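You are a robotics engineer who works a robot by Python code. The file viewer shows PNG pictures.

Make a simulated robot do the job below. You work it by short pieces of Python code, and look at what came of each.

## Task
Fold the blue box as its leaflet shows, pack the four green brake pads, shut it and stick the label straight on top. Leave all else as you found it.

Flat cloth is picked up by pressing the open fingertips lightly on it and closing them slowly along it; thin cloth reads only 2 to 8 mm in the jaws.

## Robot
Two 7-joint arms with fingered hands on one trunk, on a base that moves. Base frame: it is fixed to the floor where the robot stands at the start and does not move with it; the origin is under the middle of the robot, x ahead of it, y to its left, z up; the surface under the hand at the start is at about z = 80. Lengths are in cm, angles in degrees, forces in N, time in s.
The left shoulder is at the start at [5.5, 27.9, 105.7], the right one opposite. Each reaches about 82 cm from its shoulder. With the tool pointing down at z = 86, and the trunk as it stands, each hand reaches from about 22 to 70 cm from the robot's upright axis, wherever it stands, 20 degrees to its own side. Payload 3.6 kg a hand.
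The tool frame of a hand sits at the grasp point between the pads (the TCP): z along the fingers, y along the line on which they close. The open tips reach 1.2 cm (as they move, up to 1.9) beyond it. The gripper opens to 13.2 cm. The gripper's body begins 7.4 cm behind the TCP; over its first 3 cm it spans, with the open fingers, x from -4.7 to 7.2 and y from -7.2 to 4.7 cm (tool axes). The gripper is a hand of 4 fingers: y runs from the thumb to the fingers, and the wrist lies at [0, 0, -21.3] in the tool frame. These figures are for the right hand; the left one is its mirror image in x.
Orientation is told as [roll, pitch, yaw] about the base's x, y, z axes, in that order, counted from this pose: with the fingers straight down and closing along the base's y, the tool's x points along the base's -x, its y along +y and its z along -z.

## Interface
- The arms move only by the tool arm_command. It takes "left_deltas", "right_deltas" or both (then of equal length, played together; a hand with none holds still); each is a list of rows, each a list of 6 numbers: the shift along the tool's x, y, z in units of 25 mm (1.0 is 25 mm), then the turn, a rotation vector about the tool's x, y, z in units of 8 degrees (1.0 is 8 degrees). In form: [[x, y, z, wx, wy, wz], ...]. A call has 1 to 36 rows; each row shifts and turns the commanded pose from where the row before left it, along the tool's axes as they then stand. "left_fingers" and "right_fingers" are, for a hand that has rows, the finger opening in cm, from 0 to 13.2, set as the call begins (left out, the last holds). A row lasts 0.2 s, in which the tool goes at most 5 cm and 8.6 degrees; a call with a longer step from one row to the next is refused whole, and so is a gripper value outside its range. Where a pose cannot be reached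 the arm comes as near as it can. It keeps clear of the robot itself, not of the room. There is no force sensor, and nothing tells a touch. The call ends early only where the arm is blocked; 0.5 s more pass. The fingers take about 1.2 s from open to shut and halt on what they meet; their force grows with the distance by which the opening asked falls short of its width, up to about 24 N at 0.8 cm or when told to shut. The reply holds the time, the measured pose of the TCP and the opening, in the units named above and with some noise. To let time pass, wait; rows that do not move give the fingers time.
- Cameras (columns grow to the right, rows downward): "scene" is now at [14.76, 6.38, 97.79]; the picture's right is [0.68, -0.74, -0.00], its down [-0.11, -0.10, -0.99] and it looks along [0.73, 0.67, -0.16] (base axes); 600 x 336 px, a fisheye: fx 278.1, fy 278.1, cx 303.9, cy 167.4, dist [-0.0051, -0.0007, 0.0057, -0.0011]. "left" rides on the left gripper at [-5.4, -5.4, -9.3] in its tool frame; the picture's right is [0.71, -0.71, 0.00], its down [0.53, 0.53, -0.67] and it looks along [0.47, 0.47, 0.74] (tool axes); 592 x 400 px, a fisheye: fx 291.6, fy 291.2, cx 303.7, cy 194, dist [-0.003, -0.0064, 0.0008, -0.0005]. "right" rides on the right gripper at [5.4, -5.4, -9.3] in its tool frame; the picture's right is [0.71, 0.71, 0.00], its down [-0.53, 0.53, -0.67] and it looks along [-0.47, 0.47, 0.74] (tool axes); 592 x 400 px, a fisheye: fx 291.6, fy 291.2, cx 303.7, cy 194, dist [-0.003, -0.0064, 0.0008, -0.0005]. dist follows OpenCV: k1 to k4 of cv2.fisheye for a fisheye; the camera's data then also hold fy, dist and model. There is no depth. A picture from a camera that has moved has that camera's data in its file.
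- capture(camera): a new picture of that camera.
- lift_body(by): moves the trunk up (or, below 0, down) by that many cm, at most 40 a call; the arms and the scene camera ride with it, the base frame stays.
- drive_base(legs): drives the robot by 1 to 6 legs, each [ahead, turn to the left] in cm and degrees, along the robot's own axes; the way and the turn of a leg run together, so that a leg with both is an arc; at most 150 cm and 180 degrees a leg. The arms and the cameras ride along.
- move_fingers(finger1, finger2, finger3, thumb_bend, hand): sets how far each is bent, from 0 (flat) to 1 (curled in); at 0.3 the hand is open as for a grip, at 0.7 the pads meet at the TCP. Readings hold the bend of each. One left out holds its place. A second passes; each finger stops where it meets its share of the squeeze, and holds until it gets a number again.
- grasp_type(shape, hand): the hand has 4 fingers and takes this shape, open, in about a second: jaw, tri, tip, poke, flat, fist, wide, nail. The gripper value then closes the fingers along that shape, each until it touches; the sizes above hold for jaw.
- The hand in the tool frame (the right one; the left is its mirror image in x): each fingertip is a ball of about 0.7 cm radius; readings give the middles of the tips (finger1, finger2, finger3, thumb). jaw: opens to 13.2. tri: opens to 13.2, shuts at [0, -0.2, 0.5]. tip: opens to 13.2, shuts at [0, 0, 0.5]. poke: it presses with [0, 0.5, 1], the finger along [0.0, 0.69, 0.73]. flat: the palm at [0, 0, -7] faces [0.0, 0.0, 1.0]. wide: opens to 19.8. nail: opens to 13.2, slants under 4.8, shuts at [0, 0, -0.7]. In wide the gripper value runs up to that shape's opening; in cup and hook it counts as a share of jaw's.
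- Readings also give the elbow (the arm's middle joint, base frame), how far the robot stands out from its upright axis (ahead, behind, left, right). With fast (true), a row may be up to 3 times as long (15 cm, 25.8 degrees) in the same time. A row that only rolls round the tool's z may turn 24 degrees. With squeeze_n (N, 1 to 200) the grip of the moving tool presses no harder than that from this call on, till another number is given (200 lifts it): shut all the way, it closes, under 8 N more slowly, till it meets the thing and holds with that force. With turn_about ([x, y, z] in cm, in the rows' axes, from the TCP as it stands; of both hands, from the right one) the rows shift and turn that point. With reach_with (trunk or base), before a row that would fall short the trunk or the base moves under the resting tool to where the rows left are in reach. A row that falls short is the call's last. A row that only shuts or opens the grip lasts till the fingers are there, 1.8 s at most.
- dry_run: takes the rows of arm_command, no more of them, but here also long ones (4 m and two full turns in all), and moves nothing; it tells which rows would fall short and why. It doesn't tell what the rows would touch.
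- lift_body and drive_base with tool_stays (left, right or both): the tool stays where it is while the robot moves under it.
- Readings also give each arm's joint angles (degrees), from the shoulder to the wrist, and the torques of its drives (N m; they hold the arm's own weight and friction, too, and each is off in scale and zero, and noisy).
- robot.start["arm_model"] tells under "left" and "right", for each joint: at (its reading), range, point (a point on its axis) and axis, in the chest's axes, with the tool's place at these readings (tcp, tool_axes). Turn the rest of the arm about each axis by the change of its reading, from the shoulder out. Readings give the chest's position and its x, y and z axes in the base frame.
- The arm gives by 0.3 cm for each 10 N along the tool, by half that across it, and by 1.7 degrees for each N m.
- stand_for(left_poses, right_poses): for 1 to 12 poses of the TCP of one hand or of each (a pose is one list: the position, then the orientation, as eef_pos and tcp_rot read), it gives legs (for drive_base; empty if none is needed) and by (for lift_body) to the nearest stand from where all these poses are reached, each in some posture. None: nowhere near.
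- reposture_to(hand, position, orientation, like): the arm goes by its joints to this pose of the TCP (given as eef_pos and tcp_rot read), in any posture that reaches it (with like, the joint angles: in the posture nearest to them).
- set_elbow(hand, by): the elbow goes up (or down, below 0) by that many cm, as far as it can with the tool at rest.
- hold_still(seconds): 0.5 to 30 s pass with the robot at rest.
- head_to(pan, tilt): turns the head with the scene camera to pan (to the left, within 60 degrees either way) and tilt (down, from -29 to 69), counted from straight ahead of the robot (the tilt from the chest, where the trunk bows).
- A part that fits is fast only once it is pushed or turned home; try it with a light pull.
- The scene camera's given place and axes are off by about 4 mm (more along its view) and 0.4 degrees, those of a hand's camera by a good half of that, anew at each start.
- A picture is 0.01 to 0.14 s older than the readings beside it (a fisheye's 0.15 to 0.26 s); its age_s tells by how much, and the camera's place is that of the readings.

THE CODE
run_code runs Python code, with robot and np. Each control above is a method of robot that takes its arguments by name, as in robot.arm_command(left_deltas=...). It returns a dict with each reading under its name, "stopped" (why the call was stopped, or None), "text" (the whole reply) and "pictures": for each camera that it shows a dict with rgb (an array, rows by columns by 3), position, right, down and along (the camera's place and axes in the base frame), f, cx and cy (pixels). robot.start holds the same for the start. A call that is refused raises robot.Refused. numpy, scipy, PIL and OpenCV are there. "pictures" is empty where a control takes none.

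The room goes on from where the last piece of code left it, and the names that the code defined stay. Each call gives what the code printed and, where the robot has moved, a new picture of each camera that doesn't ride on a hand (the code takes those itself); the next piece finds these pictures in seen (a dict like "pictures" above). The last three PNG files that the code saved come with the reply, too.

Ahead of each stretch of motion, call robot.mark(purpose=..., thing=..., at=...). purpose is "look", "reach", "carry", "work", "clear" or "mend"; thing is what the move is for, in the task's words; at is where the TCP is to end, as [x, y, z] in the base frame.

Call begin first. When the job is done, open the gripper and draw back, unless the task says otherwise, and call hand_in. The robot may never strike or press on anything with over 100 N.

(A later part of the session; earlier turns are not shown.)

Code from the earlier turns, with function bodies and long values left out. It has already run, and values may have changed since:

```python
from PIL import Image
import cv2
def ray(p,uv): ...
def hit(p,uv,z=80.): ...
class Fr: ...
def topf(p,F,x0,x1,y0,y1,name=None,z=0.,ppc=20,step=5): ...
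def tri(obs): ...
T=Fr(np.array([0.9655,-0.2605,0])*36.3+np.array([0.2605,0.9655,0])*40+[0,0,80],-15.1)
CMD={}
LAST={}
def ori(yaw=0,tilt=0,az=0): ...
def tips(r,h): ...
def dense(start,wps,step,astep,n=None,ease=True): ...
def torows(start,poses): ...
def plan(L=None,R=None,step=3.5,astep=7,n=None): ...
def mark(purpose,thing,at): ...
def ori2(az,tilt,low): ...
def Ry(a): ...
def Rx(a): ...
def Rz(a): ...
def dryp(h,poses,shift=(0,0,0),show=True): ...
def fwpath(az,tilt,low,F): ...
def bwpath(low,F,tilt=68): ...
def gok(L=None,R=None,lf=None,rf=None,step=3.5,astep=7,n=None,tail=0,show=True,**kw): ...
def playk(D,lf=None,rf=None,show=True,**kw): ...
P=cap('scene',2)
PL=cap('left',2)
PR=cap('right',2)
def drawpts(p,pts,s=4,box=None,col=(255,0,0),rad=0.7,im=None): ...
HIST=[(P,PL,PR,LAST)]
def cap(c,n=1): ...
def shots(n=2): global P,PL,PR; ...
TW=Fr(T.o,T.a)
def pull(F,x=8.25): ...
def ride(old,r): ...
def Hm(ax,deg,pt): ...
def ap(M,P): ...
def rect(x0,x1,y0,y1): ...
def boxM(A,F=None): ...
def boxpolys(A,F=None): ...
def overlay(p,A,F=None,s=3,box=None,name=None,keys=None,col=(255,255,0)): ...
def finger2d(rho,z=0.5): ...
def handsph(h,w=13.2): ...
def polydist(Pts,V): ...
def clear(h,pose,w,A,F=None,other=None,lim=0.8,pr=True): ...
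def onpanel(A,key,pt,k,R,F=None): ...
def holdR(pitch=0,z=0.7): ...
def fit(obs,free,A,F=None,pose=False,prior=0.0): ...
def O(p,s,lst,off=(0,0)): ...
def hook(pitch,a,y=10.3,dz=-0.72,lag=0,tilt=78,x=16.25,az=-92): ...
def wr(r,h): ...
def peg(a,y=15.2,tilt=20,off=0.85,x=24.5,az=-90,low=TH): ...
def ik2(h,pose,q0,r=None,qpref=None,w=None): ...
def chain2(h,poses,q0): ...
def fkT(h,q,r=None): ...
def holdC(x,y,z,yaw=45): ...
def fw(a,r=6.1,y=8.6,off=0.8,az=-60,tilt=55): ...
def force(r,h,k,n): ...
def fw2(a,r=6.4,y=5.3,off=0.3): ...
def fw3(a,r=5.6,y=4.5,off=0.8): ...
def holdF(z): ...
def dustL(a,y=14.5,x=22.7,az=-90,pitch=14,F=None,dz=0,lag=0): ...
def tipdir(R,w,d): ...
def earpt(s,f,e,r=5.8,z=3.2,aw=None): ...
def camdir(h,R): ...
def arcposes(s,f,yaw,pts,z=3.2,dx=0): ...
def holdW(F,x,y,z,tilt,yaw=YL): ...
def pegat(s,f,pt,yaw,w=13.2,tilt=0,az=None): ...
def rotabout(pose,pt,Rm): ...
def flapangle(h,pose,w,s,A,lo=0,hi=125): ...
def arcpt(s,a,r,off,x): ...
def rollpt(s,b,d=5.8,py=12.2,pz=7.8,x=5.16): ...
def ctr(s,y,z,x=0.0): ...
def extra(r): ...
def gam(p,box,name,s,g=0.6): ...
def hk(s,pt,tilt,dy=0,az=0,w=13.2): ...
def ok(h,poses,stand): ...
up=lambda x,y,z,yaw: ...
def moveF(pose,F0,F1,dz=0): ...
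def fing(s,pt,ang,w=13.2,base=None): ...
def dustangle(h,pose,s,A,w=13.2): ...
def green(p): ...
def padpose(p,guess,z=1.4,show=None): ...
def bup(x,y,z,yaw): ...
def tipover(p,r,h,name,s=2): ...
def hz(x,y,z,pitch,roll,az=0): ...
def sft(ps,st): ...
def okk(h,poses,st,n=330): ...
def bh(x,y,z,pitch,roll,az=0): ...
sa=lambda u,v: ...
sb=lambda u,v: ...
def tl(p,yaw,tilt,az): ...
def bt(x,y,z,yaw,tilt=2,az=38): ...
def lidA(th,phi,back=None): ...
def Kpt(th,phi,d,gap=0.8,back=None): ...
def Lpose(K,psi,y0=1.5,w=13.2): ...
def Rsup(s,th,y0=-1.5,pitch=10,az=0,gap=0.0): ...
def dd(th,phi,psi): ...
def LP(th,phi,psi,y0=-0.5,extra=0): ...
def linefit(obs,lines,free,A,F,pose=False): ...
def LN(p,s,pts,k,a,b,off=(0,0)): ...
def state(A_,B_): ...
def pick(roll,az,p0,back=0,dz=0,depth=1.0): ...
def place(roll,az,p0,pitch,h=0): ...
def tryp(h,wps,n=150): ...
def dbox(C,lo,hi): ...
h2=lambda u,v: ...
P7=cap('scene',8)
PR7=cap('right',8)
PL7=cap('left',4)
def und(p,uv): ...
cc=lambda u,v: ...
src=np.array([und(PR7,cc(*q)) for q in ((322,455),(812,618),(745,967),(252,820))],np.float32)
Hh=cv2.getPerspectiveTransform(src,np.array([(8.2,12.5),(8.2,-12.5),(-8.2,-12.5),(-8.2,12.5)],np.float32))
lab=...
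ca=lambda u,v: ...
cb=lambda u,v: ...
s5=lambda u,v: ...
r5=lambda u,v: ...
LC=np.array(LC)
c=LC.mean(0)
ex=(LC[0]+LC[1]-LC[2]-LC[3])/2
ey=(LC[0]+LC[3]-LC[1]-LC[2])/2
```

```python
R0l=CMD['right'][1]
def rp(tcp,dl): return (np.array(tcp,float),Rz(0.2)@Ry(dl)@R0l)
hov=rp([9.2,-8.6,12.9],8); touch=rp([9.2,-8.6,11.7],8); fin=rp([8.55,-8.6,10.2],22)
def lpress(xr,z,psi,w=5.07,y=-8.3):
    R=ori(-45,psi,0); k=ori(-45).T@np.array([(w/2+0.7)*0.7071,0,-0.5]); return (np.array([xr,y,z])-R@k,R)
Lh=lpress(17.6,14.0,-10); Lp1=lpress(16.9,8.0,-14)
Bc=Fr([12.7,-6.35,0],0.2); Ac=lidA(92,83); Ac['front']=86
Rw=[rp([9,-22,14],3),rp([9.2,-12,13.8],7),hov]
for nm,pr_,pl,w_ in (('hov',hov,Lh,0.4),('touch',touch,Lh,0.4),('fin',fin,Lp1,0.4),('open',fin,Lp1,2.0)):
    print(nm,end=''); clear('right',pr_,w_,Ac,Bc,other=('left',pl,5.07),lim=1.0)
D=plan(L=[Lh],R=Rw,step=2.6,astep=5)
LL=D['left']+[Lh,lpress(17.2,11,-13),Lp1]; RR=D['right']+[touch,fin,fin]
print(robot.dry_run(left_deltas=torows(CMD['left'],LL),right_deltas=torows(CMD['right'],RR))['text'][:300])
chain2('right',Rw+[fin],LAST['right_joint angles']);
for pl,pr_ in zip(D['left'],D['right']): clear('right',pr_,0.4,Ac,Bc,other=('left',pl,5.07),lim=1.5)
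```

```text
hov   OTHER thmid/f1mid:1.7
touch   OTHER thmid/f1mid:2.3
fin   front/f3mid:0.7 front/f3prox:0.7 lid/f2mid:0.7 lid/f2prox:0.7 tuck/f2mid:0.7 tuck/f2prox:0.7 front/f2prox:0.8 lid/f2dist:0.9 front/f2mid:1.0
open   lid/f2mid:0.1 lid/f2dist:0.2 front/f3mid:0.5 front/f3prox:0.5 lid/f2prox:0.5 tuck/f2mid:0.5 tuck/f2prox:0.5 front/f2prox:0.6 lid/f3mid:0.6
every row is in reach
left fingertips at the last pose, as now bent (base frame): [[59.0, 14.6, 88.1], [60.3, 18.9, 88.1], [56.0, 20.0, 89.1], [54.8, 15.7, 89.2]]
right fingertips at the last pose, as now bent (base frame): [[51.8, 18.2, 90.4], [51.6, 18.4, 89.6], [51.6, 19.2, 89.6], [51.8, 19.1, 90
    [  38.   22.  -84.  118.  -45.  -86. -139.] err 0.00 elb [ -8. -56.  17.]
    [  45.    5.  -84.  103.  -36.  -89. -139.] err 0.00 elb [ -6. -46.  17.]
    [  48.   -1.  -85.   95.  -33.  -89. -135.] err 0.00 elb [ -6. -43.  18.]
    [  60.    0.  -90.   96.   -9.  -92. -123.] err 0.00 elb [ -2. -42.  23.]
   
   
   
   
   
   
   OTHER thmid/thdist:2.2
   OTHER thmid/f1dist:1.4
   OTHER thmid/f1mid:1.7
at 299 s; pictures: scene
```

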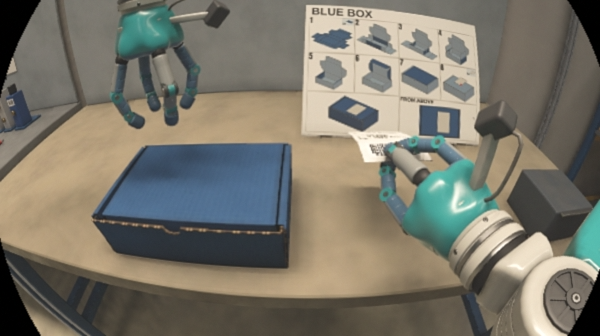

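```python
Lh=lpress(18.4,14.3,-10)
mark('carry','label',hov[0])
r=gok(L=[Lh],R=Rw,step=2.6,astep=5)
shots(5)
Image.fromarray(PR['rgb']).resize((1184,800),Image.LANCZOS).save('r.png'); gam(PL,(0,0,592,400),'l.png',2,0.9); gam(P,(80,100,330,300),'s.png',4,0.8)
```

```text
t 301.1 stopped: None chest z 119.72
  left pos [16.32 -8.38 15.29] err [ 0.09 -0.08  0.1 ] rot err [-0.18 -0.18 -0.16] w 5.07 q [ 80.  36. -74.  82. -86.  91. -75.] tau [16.43  4.71  4.54  0.96  0.13  0.15 -0.15] elb [ 3.14 14.89 38.61]
  right pos [ 9.01 -8.6  12.82] err [-0.19 -0.   -0.08] rot err [-0.14 -0.41  0.3 ] w 0.39 q [  53.   -1.  -90.   95.  -29.  -92. -130.] tau [ 8.72 -2.3   2.96  2.61 -0.66 -0.12  0.1 ] elb [ -4.04 -42.05  20.17]
at 301 s; pictures: scene, r.png, l.png, s.png
```

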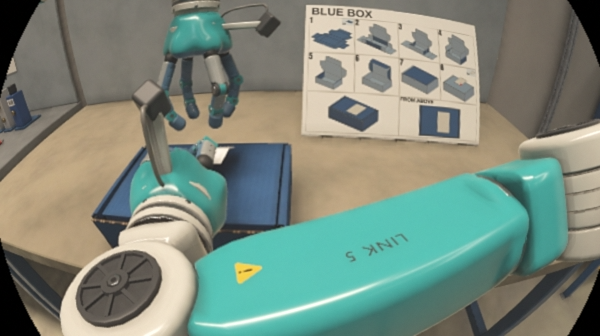

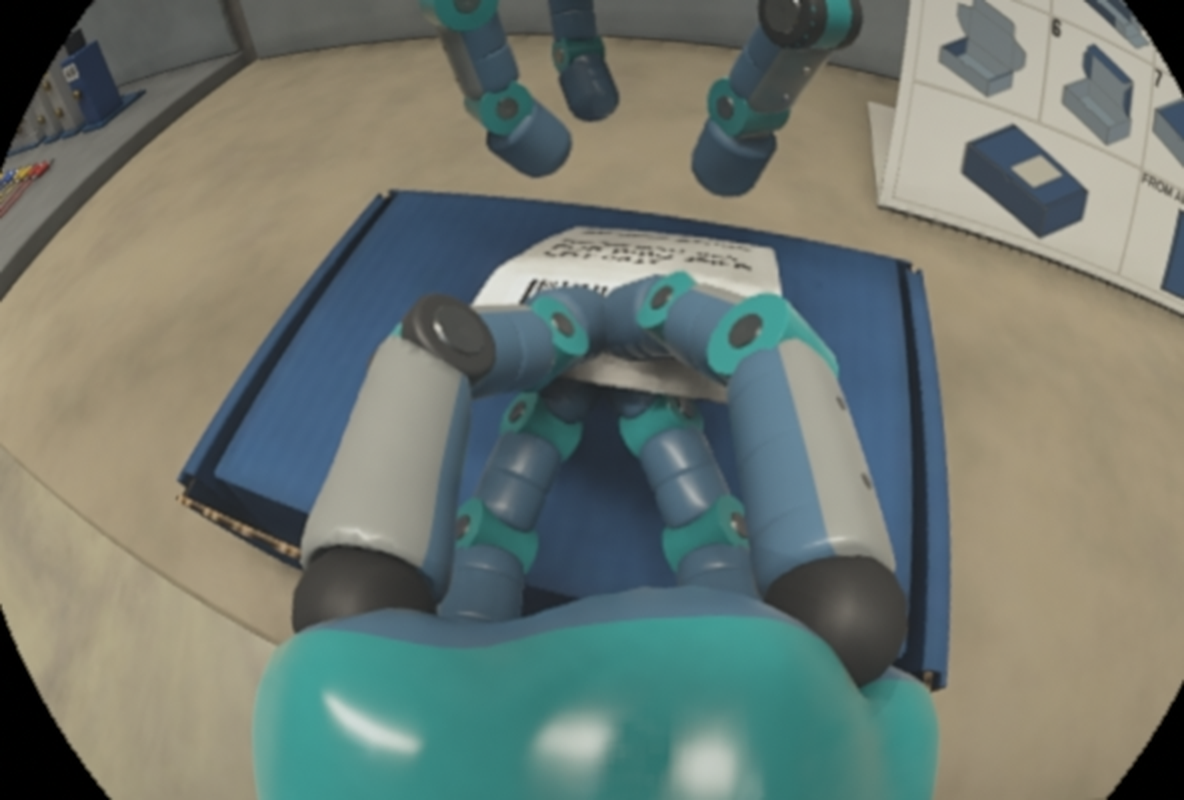

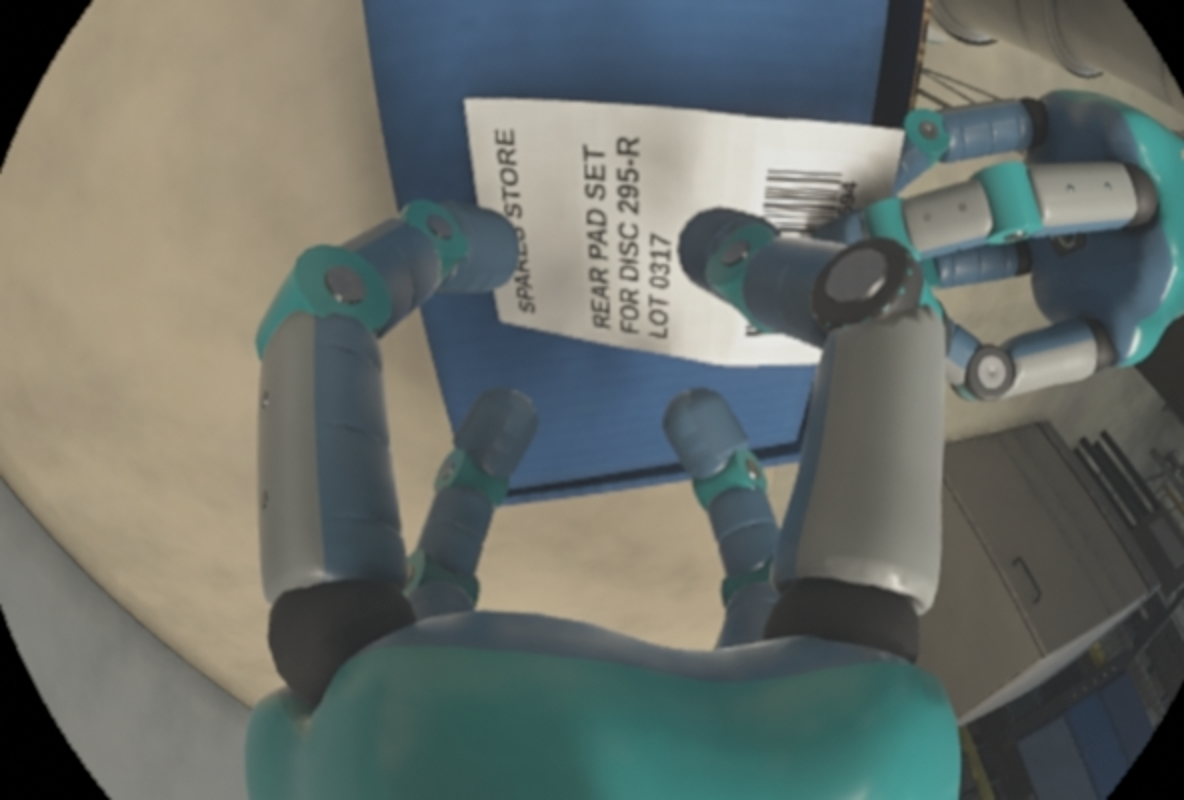

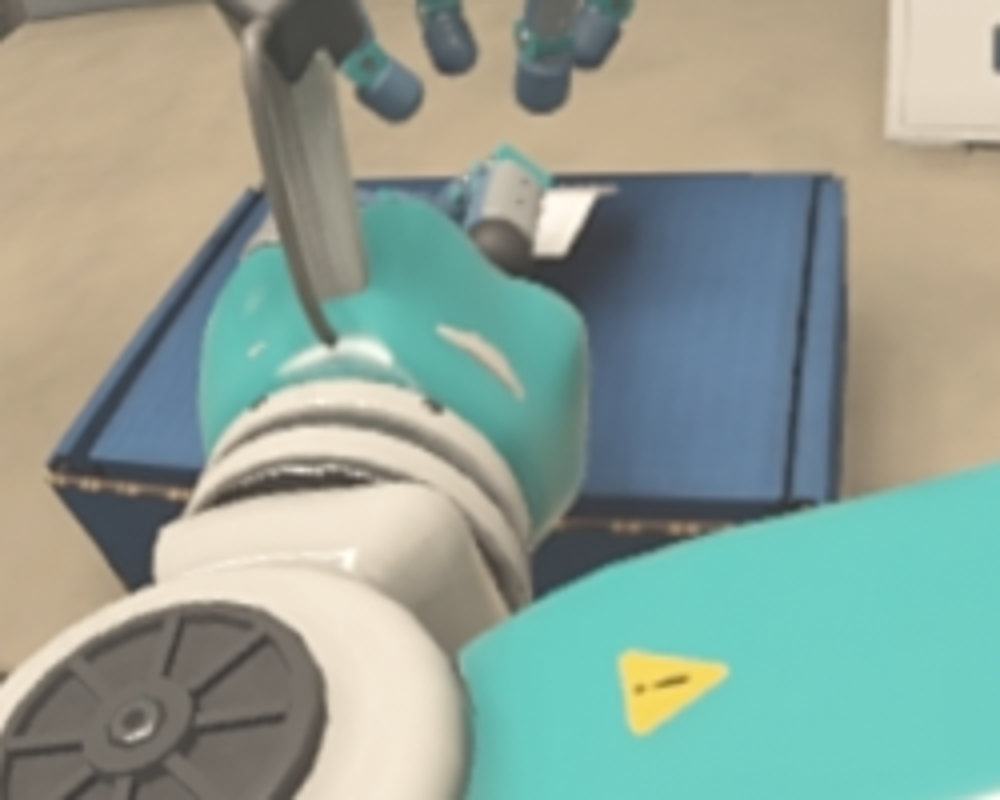

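```python
for nm,a,b in (('farR',(464,98),(773,249)),('farL',(498,320),(573,227)),('k1L',(722,365),(498,268))):
    X,e=tri([(PL,h2(*a)),(PR,h2(*b))]); print(nm,T.l(X).round(2),e)
ss=lambda u,v:np.array([80+u/4-.5,100+v/4-.5])
X,e=tri([(PL,h2(905,130)),(P,ss(563,258))]); print('nearR',T.l(X).round(2),e)
X,e=tri([(PL,h2(464,98)),(P,ss(616,188))]); print('farR',T.l(X).round(2),e)
print('lid by left',[T.l(hit(PL,h2(*uv),80+z))[0][:2].round(2).tolist() for uv,z in (((362,0),7.6),((398,200),7.6),((453,430),7.6),((889,0),7.1),((873,120),7.1),((799,440),7.0),((520,494),7.5))])
print('lid by right',[T.l(hit(PR,h2(*uv),80+z))[0][:2].round(2).tolist() for uv,z in (((395,191),7.6),((897,261),7.6),((215,473),7.1),((905,640),7.1))])
for nm,a,b in (('lidRR',(897,261),(816,175)),('lidFL',(215,473),(90,457))):
    X,e=tri([(PR,h2(*a)),(P,ss(*b))]); print(nm,T.l(X).round(2),e)
X,e=tri([(PR,h2(215,473)),(PL,h2(799,440))]); print('lidFL',T.l(X).round(2),e)
```

```text
farR [ 19.12 -12.37   8.36] [3.2, 2.4]
farL [18.92 -4.56  7.97] [3.0, 2.6]
k1L [12.2  -4.74 11.71] [1.9, 2.1]
nearR [  8.37 -12.54  12.64] [3.4, 1.6]
farR [ 18.95 -11.72   8.27] [13.9, 5.5]
lid by left [[21.68, -15.73], [21.5, -9.46], [21.4, 0.5], [5.6, -15.89], [5.53, -11.44], [5.17, 4.76], [19.16, 5.22]]
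lid by right [[20.95, 5.39], [21.15, -17.59], [5.37, 4.9], [5.98, -17.7]]
lidRR [ 22.06 -17.9    6.95] [0.3, 0.2]
lidFL [5.42 5.06 6.92] [0.2, 0.1]
lidFL [5.31 4.6  7.25] [1.3, 0.9]
at 301 s; pictures: none, as the robot has not moved
```

```python
touch=rp([8.95,-8.4,12.2],8); fin=rp([8.72,-8.4,10.4],22)
Lp1=lpress(16.85,7.8,-14,y=-8.15)
DR=dense(CMD['right'],[rp([8.95,-8.4,12.7],8),touch],1,5,2)+dense(touch,[fin],1,5,4)+[fin]*4
Lm=lpress(17.1,10.8,-14,y=-8.15)
DL=dense(CMD['left'],[Lm],1,5,6)+dense(Lm,[Lp1],1,5,4)
for pl,pr_ in zip(DL,DR): clear('right',pr_,0.4,Ac,Bc,other=('left',pl,5.07),lim=0.6)
mark('work','label',fin[0])
r=playk({'left':DL,'right':DR})
shots(5)
Image.fromarray(PR['rgb']).resize((1184,800),Image.LANCZOS).save('r.png'); gam(PL,(0,0,592,400),'l.png',2,0.9)
print(tips(r,'left').round(2)); print(tips(r,'right').round(2))
```

```text
OTHER thmid/f1mid:2.3
   OTHER thmid/f1mid:2.1
   OTHER thmid/f1mid:1.9
   OTHER thmid/f1mid:1.7
   OTHER thmid/f1mid:1.4
   OTHER thmid/f1mid:1.2
   OTHER thmid/f1mid:1.2
   OTHER thmid/f1mid:1.3
   OTHER thmid/f1mid:1.4
t 303.6 stopped: None chest z 119.73
  left pos [14.99 -8.43  9.4 ] err [ 0.23 -0.28  0.56] rot err [-0.26 -0.8  -0.1 ] w 5.1 q [ 75.  33. -76.  78. -87.  88. -77.] tau [11.83  3.76  2.23  0.97 -0.16 -0.5  -0.12] elb [ 2.63 14.49 35.19]
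  right pos [ 8.33 -8.36 10.23] err [-0.39  0.04 -0.17] rot err [-0.03 -0.16  0.17] w 0.38 q [  51.   -1.  -84.   96.  -17.  -90. -133.] tau [ 8.31 -3.58  2.93  4.04 -0.69  0.04  0.  ] elb [ -4.71 -42.64  19.49]
[[ 16.92 -10.55   8.48]
 [ 16.98  -6.25   8.49]
 [ 12.64  -6.16   9.4 ]
 [ 12.69 -10.74   9.41]]
[[ 8.92 -8.76 10.5 ]
 [ 8.68 -8.56  9.75]
 [ 8.41 -7.85  9.68]
 [ 8.77 -7.82 10.49]]
at 304 s; pictures: scene, r.png, l.png
```

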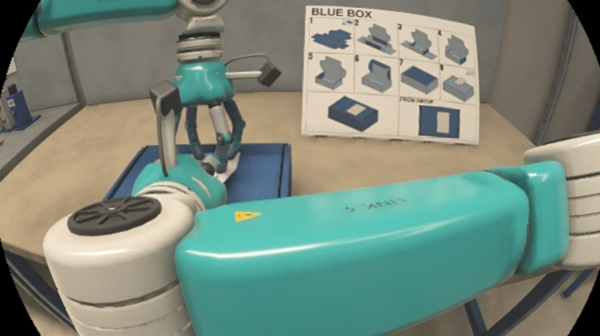

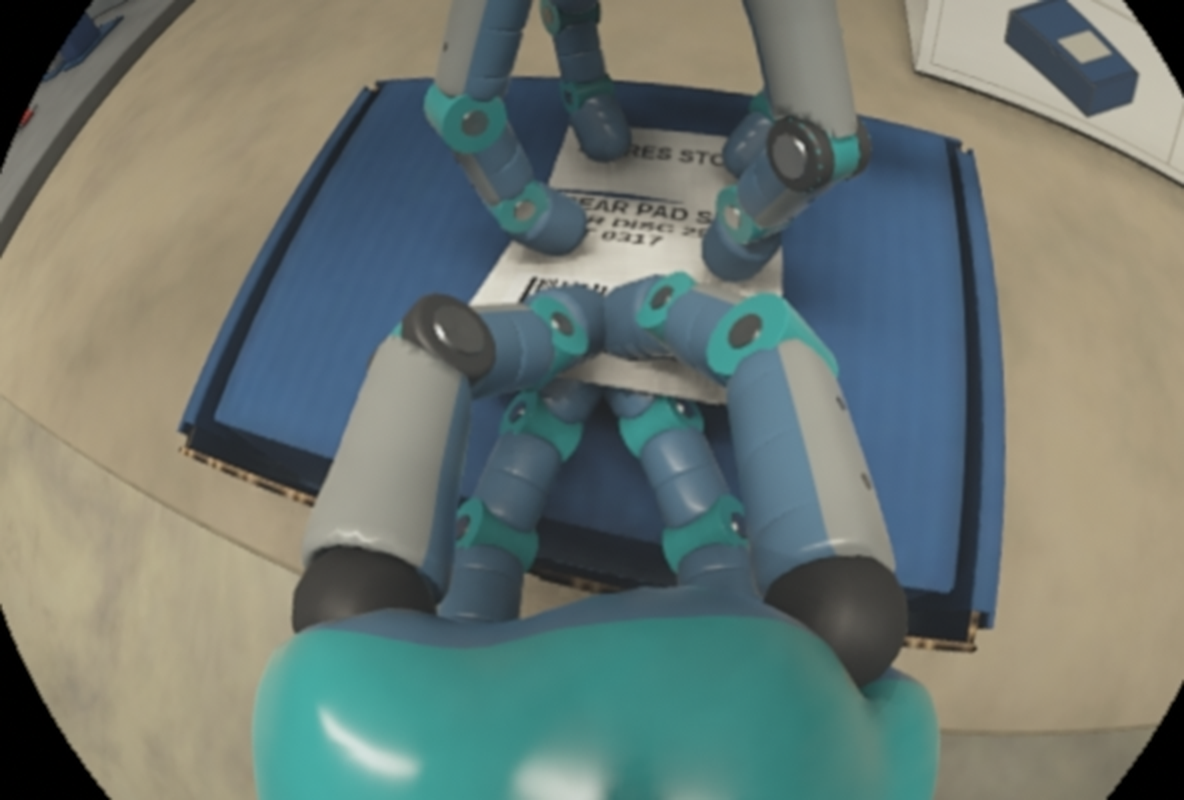

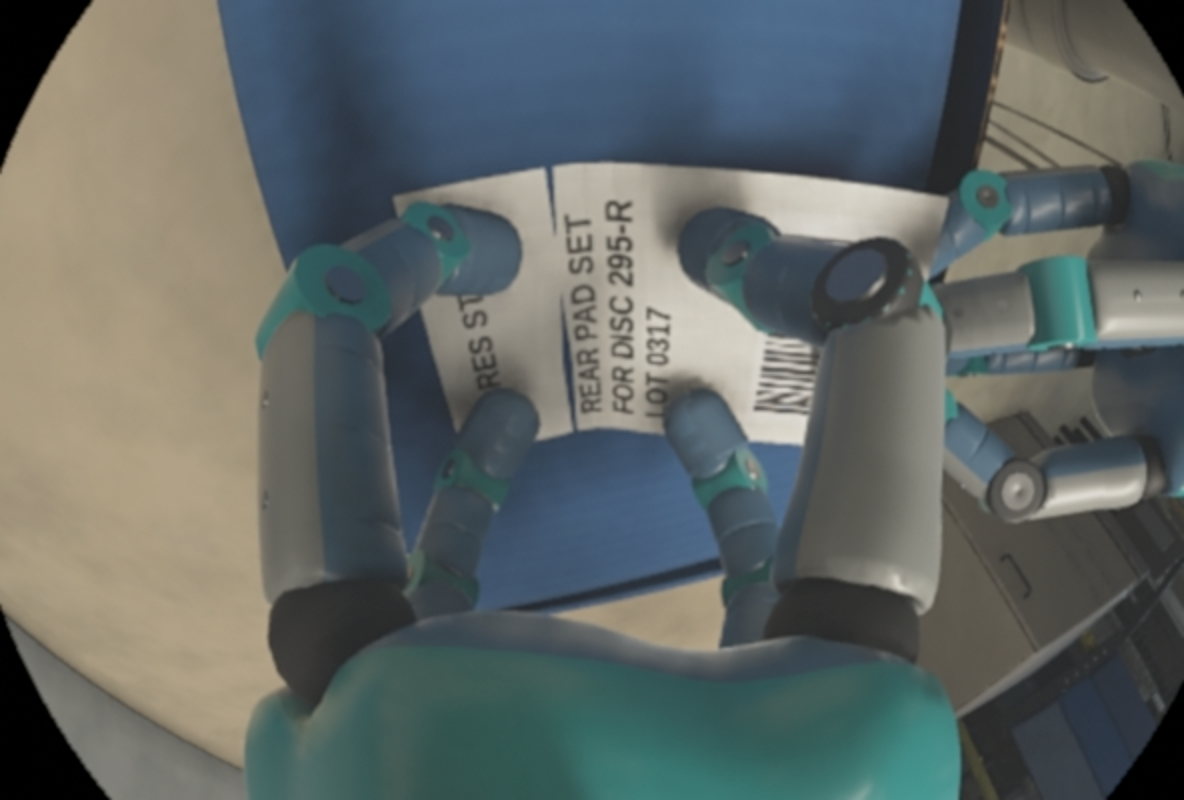

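```python
Rout=[rp([6.0,-8.9,10.9],22),rp([4.8,-12,12.2],20),rp([5,-22,14],14),rp([6,-33,15],8)]
D=plan(R=Rout,step=2.8,astep=6)
for p in D['right'][:6]: clear('right',p,2.0,Ac,Bc,other=('left',CMD['left'],5.07),lim=1.0)
k=dryp('right',D['right'])
mark('clear','label',Rout[-1][0])
r=gok(R=[fin],rf=2.0,n=1)
shots(3)
Image.fromarray(PR['rgb']).resize((1184,800),Image.LANCZOS).save('r.png'); gam(PL,(0,0,592,400),'l.png',2,0.9)
print(tips(r,'right').round(2))
```

```text
front/f2mid:0.5 front/f3mid:0.8 front/f2prox:0.9 front/f3dist:0.9 lid/f2mid:0.9 tuck/f2mid:0.9 lid/f2dist:1.0 tuck/f2dist:1.0
   
   
   
   
   
every row is in reach
t 305.1 stopped: None chest z 119.79
  left pos [14.93 -8.42  9.36] err [ 0.18 -0.27  0.52] rot err [-0.48 -1.01 -0.1 ] w 5.01 q [ 74.  33. -76.  78. -87.  87. -77.] tau [11.08  4.01  2.2   0.59 -0.13  0.07 -0.14] elb [ 2.63 14.49 35.19]
  right pos [ 8.27 -8.26 10.26] err [-0.45  0.14 -0.14] rot err [-0.03 -0.16  0.17] w 2.18 q [  51.   -1.  -84.   96.  -17.  -90. -133.] tau [ 8.34 -2.01  3.54  2.46 -0.58 -0.5   0.02] elb [ -4.75 -42.54  19.57]
[[ 9.43 -9.29 11.01]
 [ 8.34 -9.51  8.69]
 [ 7.86 -7.03  9.13]
 [ 8.92 -7.08 11.17]]
at 305 s; pictures: scene, r.png, l.png
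```

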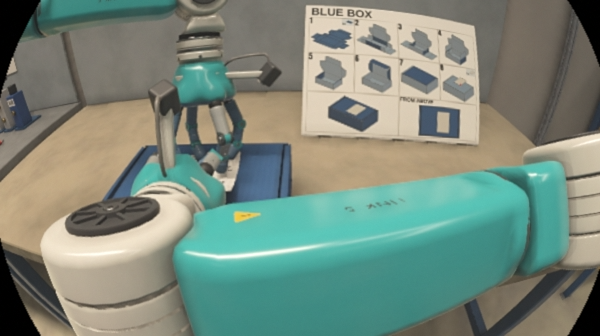

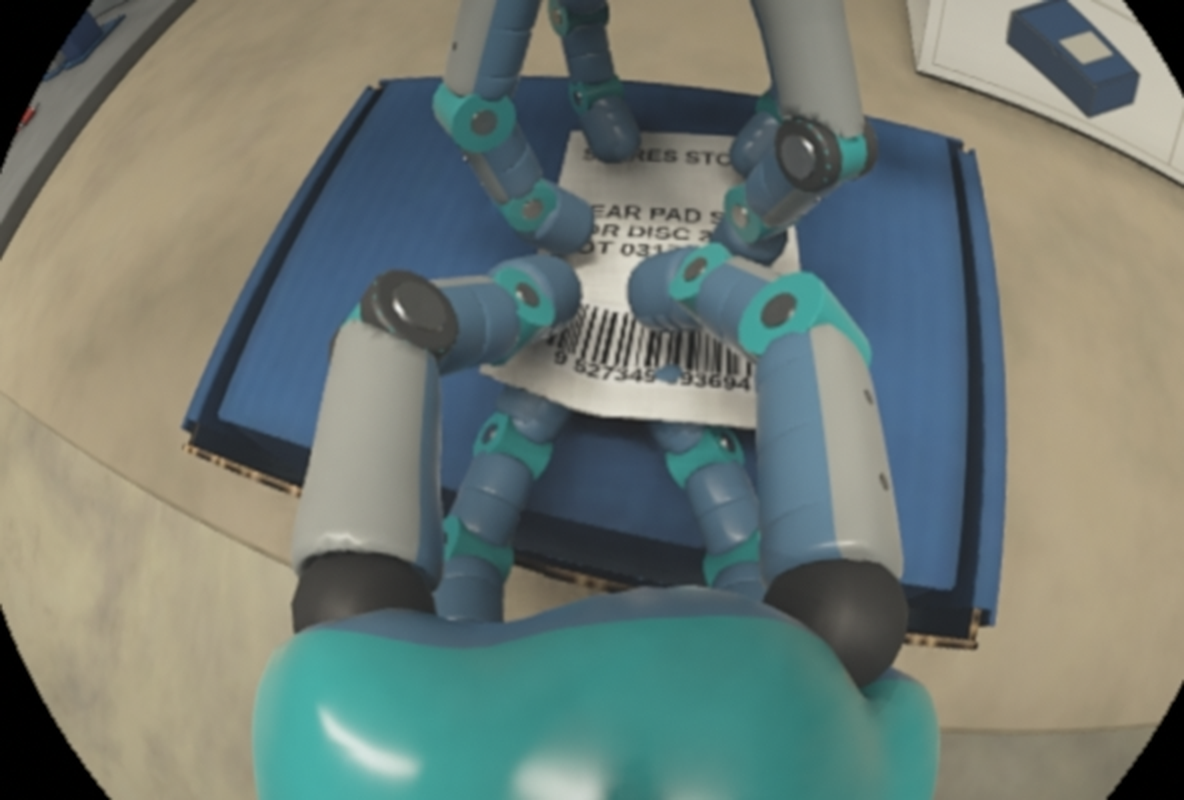

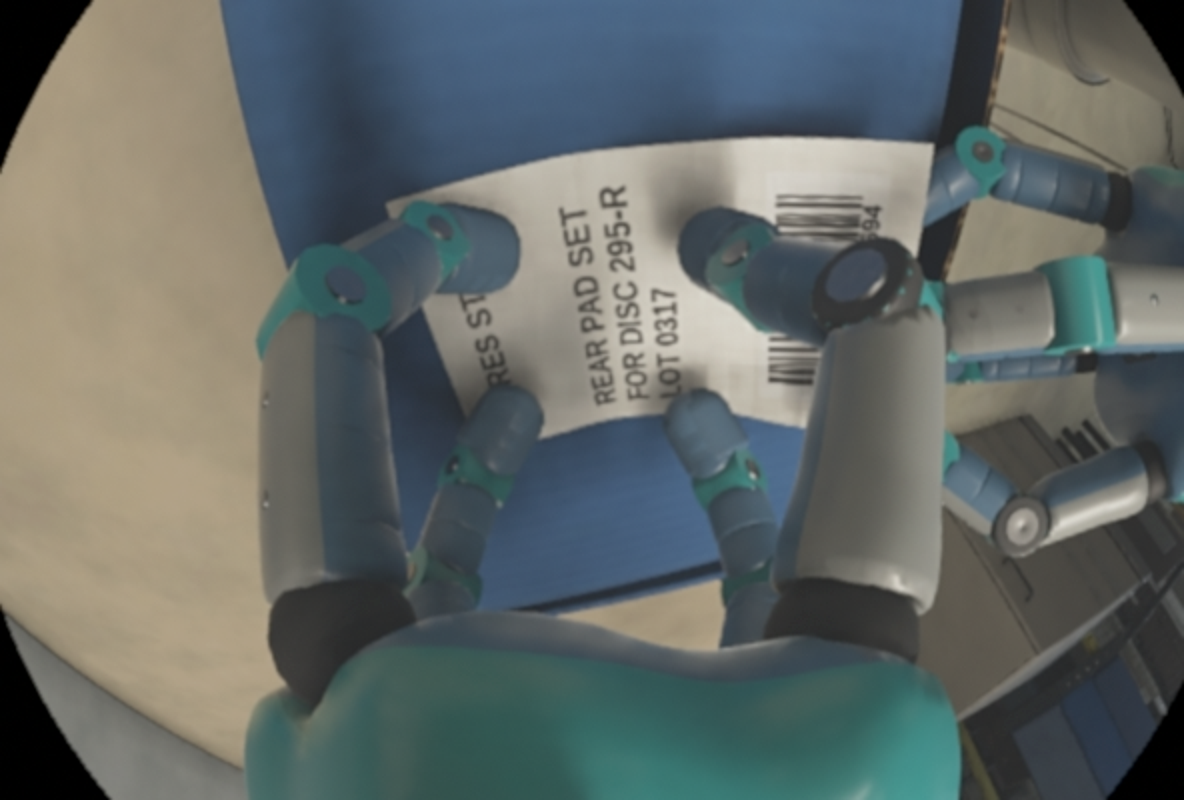

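```python
PLo,PRo=HIST[-2][1],HIST[-2][2]
def Hh_(p,uv,z): return T.l(hit(p,h2(*uv),80+z))[0][:2].round(2)
print('before: right edge',Hh_(PLo,(393,196),7.6),Hh_(PLo,(546,167),7.5),Hh_(PLo,(620,162),7.9),Hh_(PLo,(949,198),10.2),' left edge',Hh_(PLo,(573,432),7.5),Hh_(PLo,(800,443),9.0))
print('now: right edge',Hh_(PL,(386,203),7.6),Hh_(PL,(540,159),7.5),Hh_(PL,(720,139),8.2),Hh_(PL,(935,143),9.4),' left edge',Hh_(PL,(545,438),7.5),Hh_(PL,(660,413),7.8),Hh_(PL,(805,427),9.0))
print('far edge now',Hh_(PL,(386,203),7.6),Hh_(PL,(465,415),7.6),'before',Hh_(PLo,(393,196),7.6),Hh_(PLo,(455,430),7.6))
print('lid rear',Hh_(PL,(222,0),7.6),Hh_(PL,(285,262),7.6),'front',Hh_(PL,(962,0),7.1),Hh_(PL,(935,140),7.1),'left',Hh_(PL,(520,606),7.4),Hh_(PL,(715,562),7.2))
print('R cam: far edge',Hh_(PR,(571,131),7.6),Hh_(PR,(735,136),7.6),'before',Hh_(PRo,(635,128),7.6),Hh_(PRo,(730,137),7.6),'lid',Hh_(PR,(385,80),7.6),Hh_(PR,(948,139),7.6),Hh_(PR,(218,416),7.1),Hh_(PR,(953,590),7.1))
topf(PL,TW,3,24,-19,3,'a.png',z=7.55,ppc=40); topf(PR,TW,3,24,-20,7,'b.png',z=7.55,ppc=36);
```

```text
before: right edge [ 18.88 -11.78] [ 15.82 -11.9 ] [ 14.42 -12.01] [  7.98 -12.04]  left edge [15.58 -4.41] [ 9.25 -3.89]
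now: right edge [ 18.92 -11.8 ] [ 15.82 -12.23] [ 12.38 -12.66] [  7.9  -13.13]  left edge [16.23 -4.57] [13.11 -5.1 ] [ 9.17 -4.78]
far edge now [ 18.92 -11.8 ] [18.19 -5.95] before [ 18.88 -11.78] [18.68 -5.29]
lid rear [ 21.37 -16.5 ] [ 21.32 -10.95] front [  5.55 -16.42] [  5.63 -12.51] left [18.03  4.76] [9.88 4.77]
R cam: far edge [17.93 -4.3 ] [18.67 -9.84] before [18.33 -6.54] [18.5  -9.76] lid [20.89  5.15] [ 21.1 -17.7] [5.37 4.62] [  5.54 -17.78]
at 305 s; pictures: a.png, b.png
```

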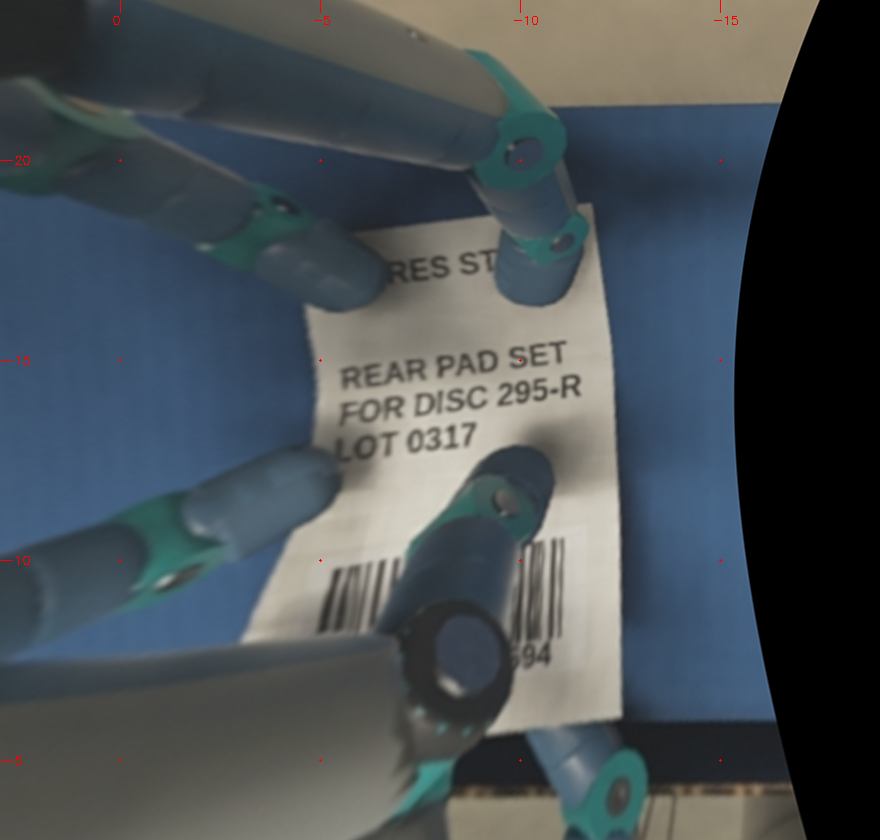

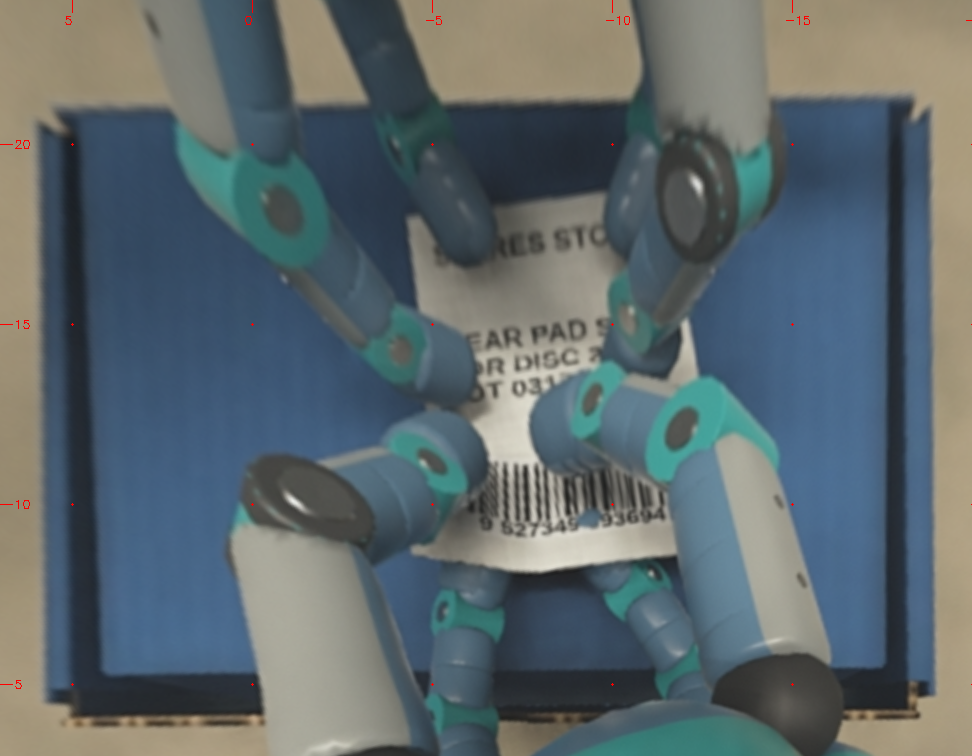

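```python
PLa,PRa=PL,PR
f2=rp([8.72+0.4,-8.4+1.0,10.4],22)
mark('mend','label',f2[0])
r=gok(R=[f2],n=3)
shots(4)
print(tips(r,'left').round(2)); print(tips(r,'right').round(2))
topf(PL,TW,3,24,-19,3,'a.png',z=7.55,ppc=40); topf(PR,TW,3,24,-20,7,'b.png',z=7.55,ppc=36); gam(PR,(220,110,420,240),'c.png',6,0.9)
```

```text
t 307.0 stopped: None chest z 119.79
  left pos [14.81 -8.4   9.48] err [ 0.06 -0.25  0.64] rot err [-0.27 -0.94 -0.22] w 5.06 q [ 75.  33. -76.  78. -87.  87. -77.] tau [11.02  4.07  1.83  0.3  -0.32 -0.06 -0.1 ] elb [ 2.85 14.71 35.34]
  right pos [ 8.87 -7.41 10.38] err [-0.25 -0.01 -0.02] rot err [-0.11 -0.21  0.17] w 2.02 q [  52.   -2.  -83.   94.  -17.  -89. -133.] tau [ 8.74 -2.69  2.98  3.16 -0.66 -0.05  0.16] elb [ -4.83 -41.54  19.75]
[[ 16.93 -10.64   8.44]
 [ 16.77  -6.19   8.45]
 [ 12.47  -6.12   9.47]
 [ 12.51 -10.7    9.49]]
[[10.03 -8.43 11.13]
 [ 9.02 -8.54  8.88]
 [ 8.46 -6.18  9.25]
 [ 9.52 -6.23 11.29]]
at 307 s; pictures: scene, a.png, b.png, c.png
```

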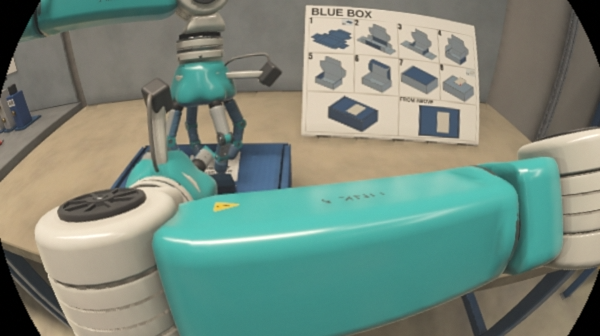

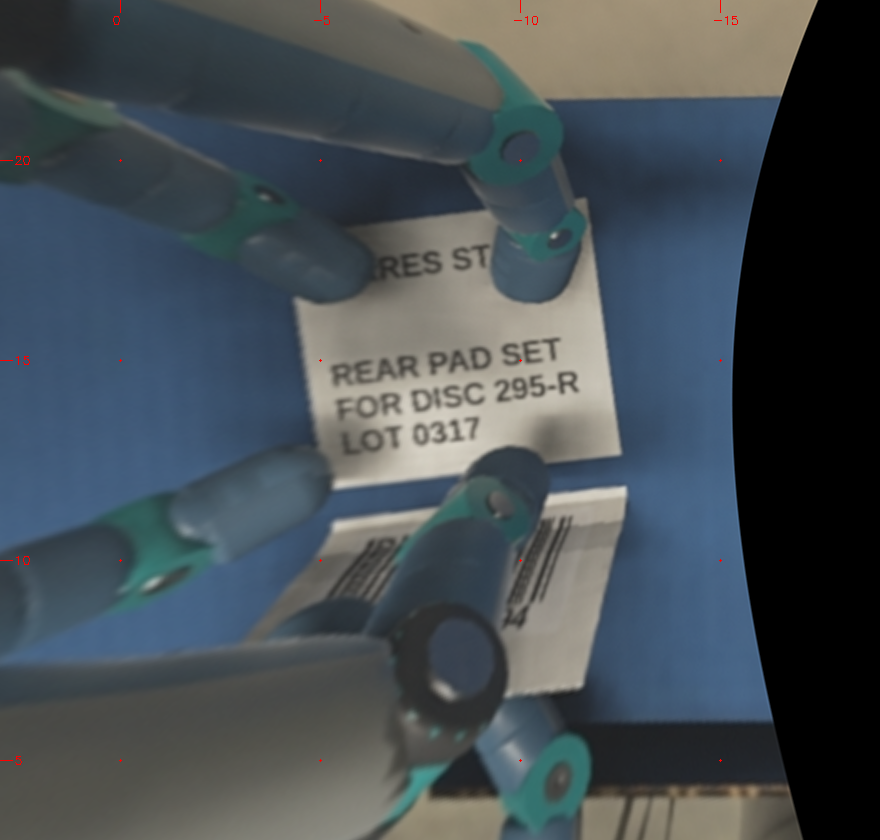

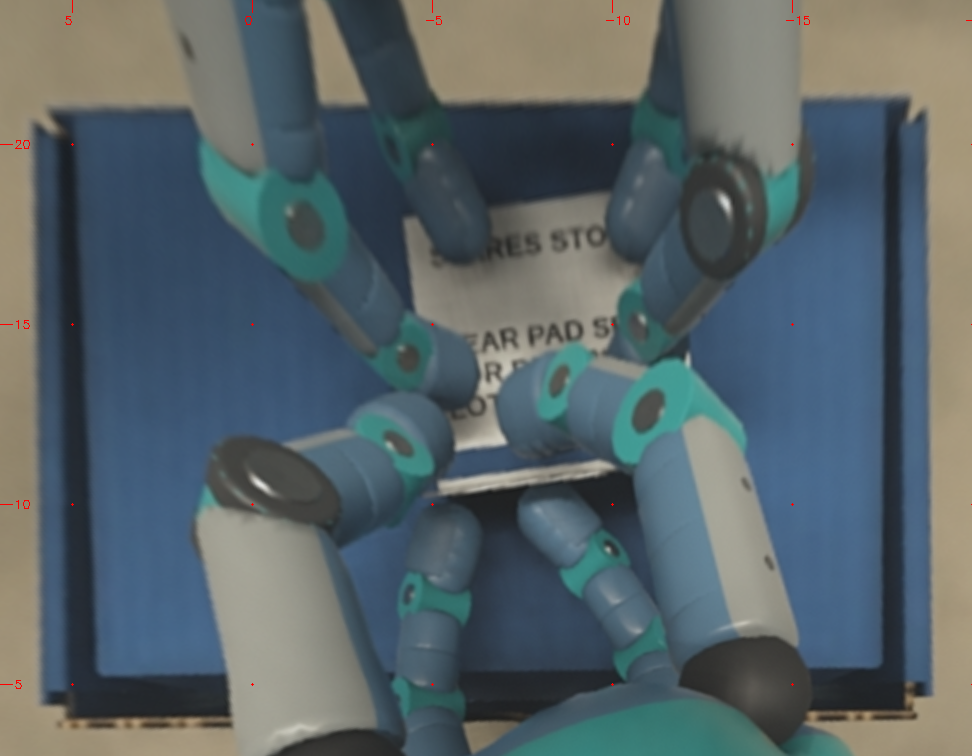

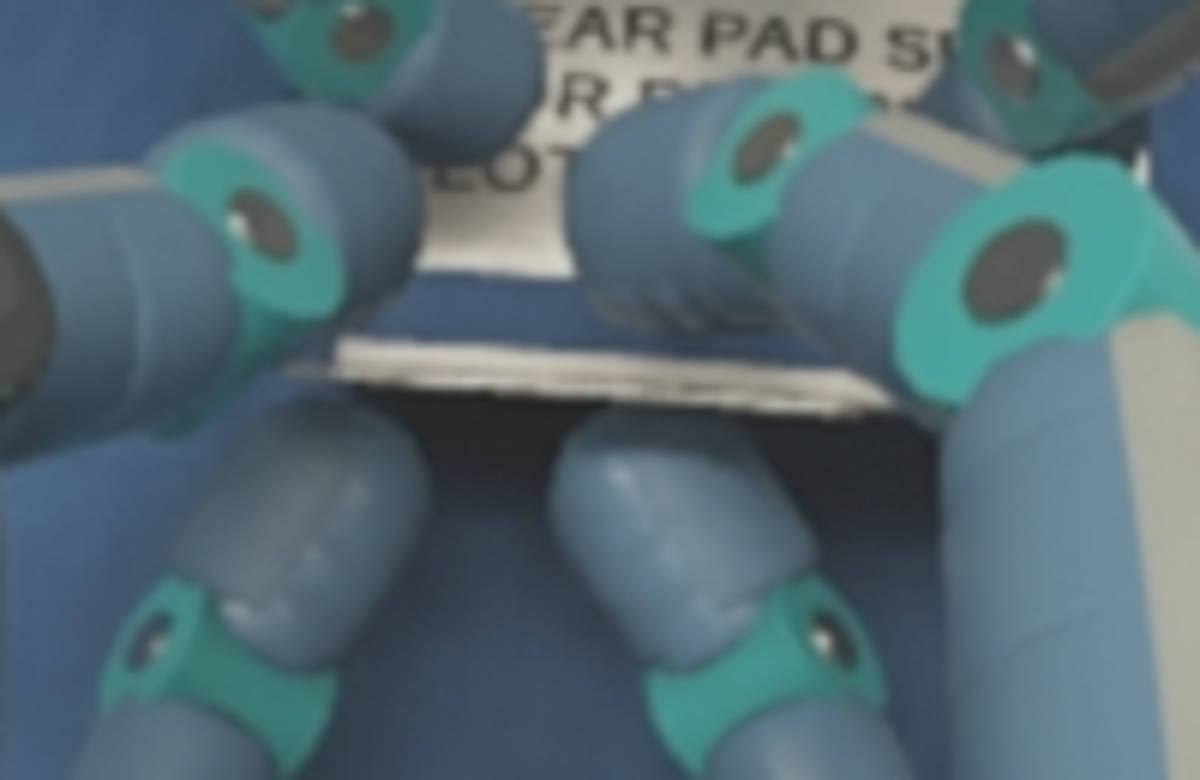

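```python
PLb,PRb=PL,PR
cl=CMD['left']; piv=np.array([16.85,-8.2,7.8])
tw=lambda a:(piv+Rz(a)@(cl[0]-piv),Rz(a)@cl[1])
mark('mend','label',tw(-8)[0])
r=gok(L=[tw(-8)],n=4)
shots(4)
print(tips(r,'left').round(2)); print(tips(r,'right').round(2))
topf(PL,TW,3,24,-19,3,'a.png',z=7.55,ppc=40); topf(PR,TW,3,24,-20,7,'b.png',z=7.55,ppc=36); gam(PRa,(220,140,420,240),'c.png',6,0.9)
```

```text
t 308.4 stopped: None chest z 119.79
  left pos [14.91 -7.96  9.39] err [ 0.13 -0.11  0.55] rot err [-0.4  -1.39 -0.08] w 5.18 q [ 75.  33. -77.  78. -88.  88. -84.] tau [ 9.5   3.73  1.65  0.87 -0.17 -0.06 -0.24] elb [ 2.9  14.51 35.32]
  right pos [ 8.8  -7.35 10.29] err [-0.32  0.05 -0.11] rot err [-0.11 -0.21  0.17] w 2.02 q [  52.   -3.  -83.   94.  -17.  -89. -133.] tau [ 9.1  -3.02  3.12  3.12 -0.63 -0.14  0.08] elb [ -4.85 -41.3   19.74]
[[ 16.76 -10.71   8.38]
 [ 17.24  -6.02   8.4 ]
 [ 12.9   -5.39   9.36]
 [ 12.32  -9.93   9.38]]
[[ 9.96 -8.38 11.04]
 [ 8.96 -8.48  8.79]
 [ 8.4  -6.12  9.16]
 [ 9.45 -6.17 11.2 ]]
at 308 s; pictures: scene, a.png, b.png, c.png
```

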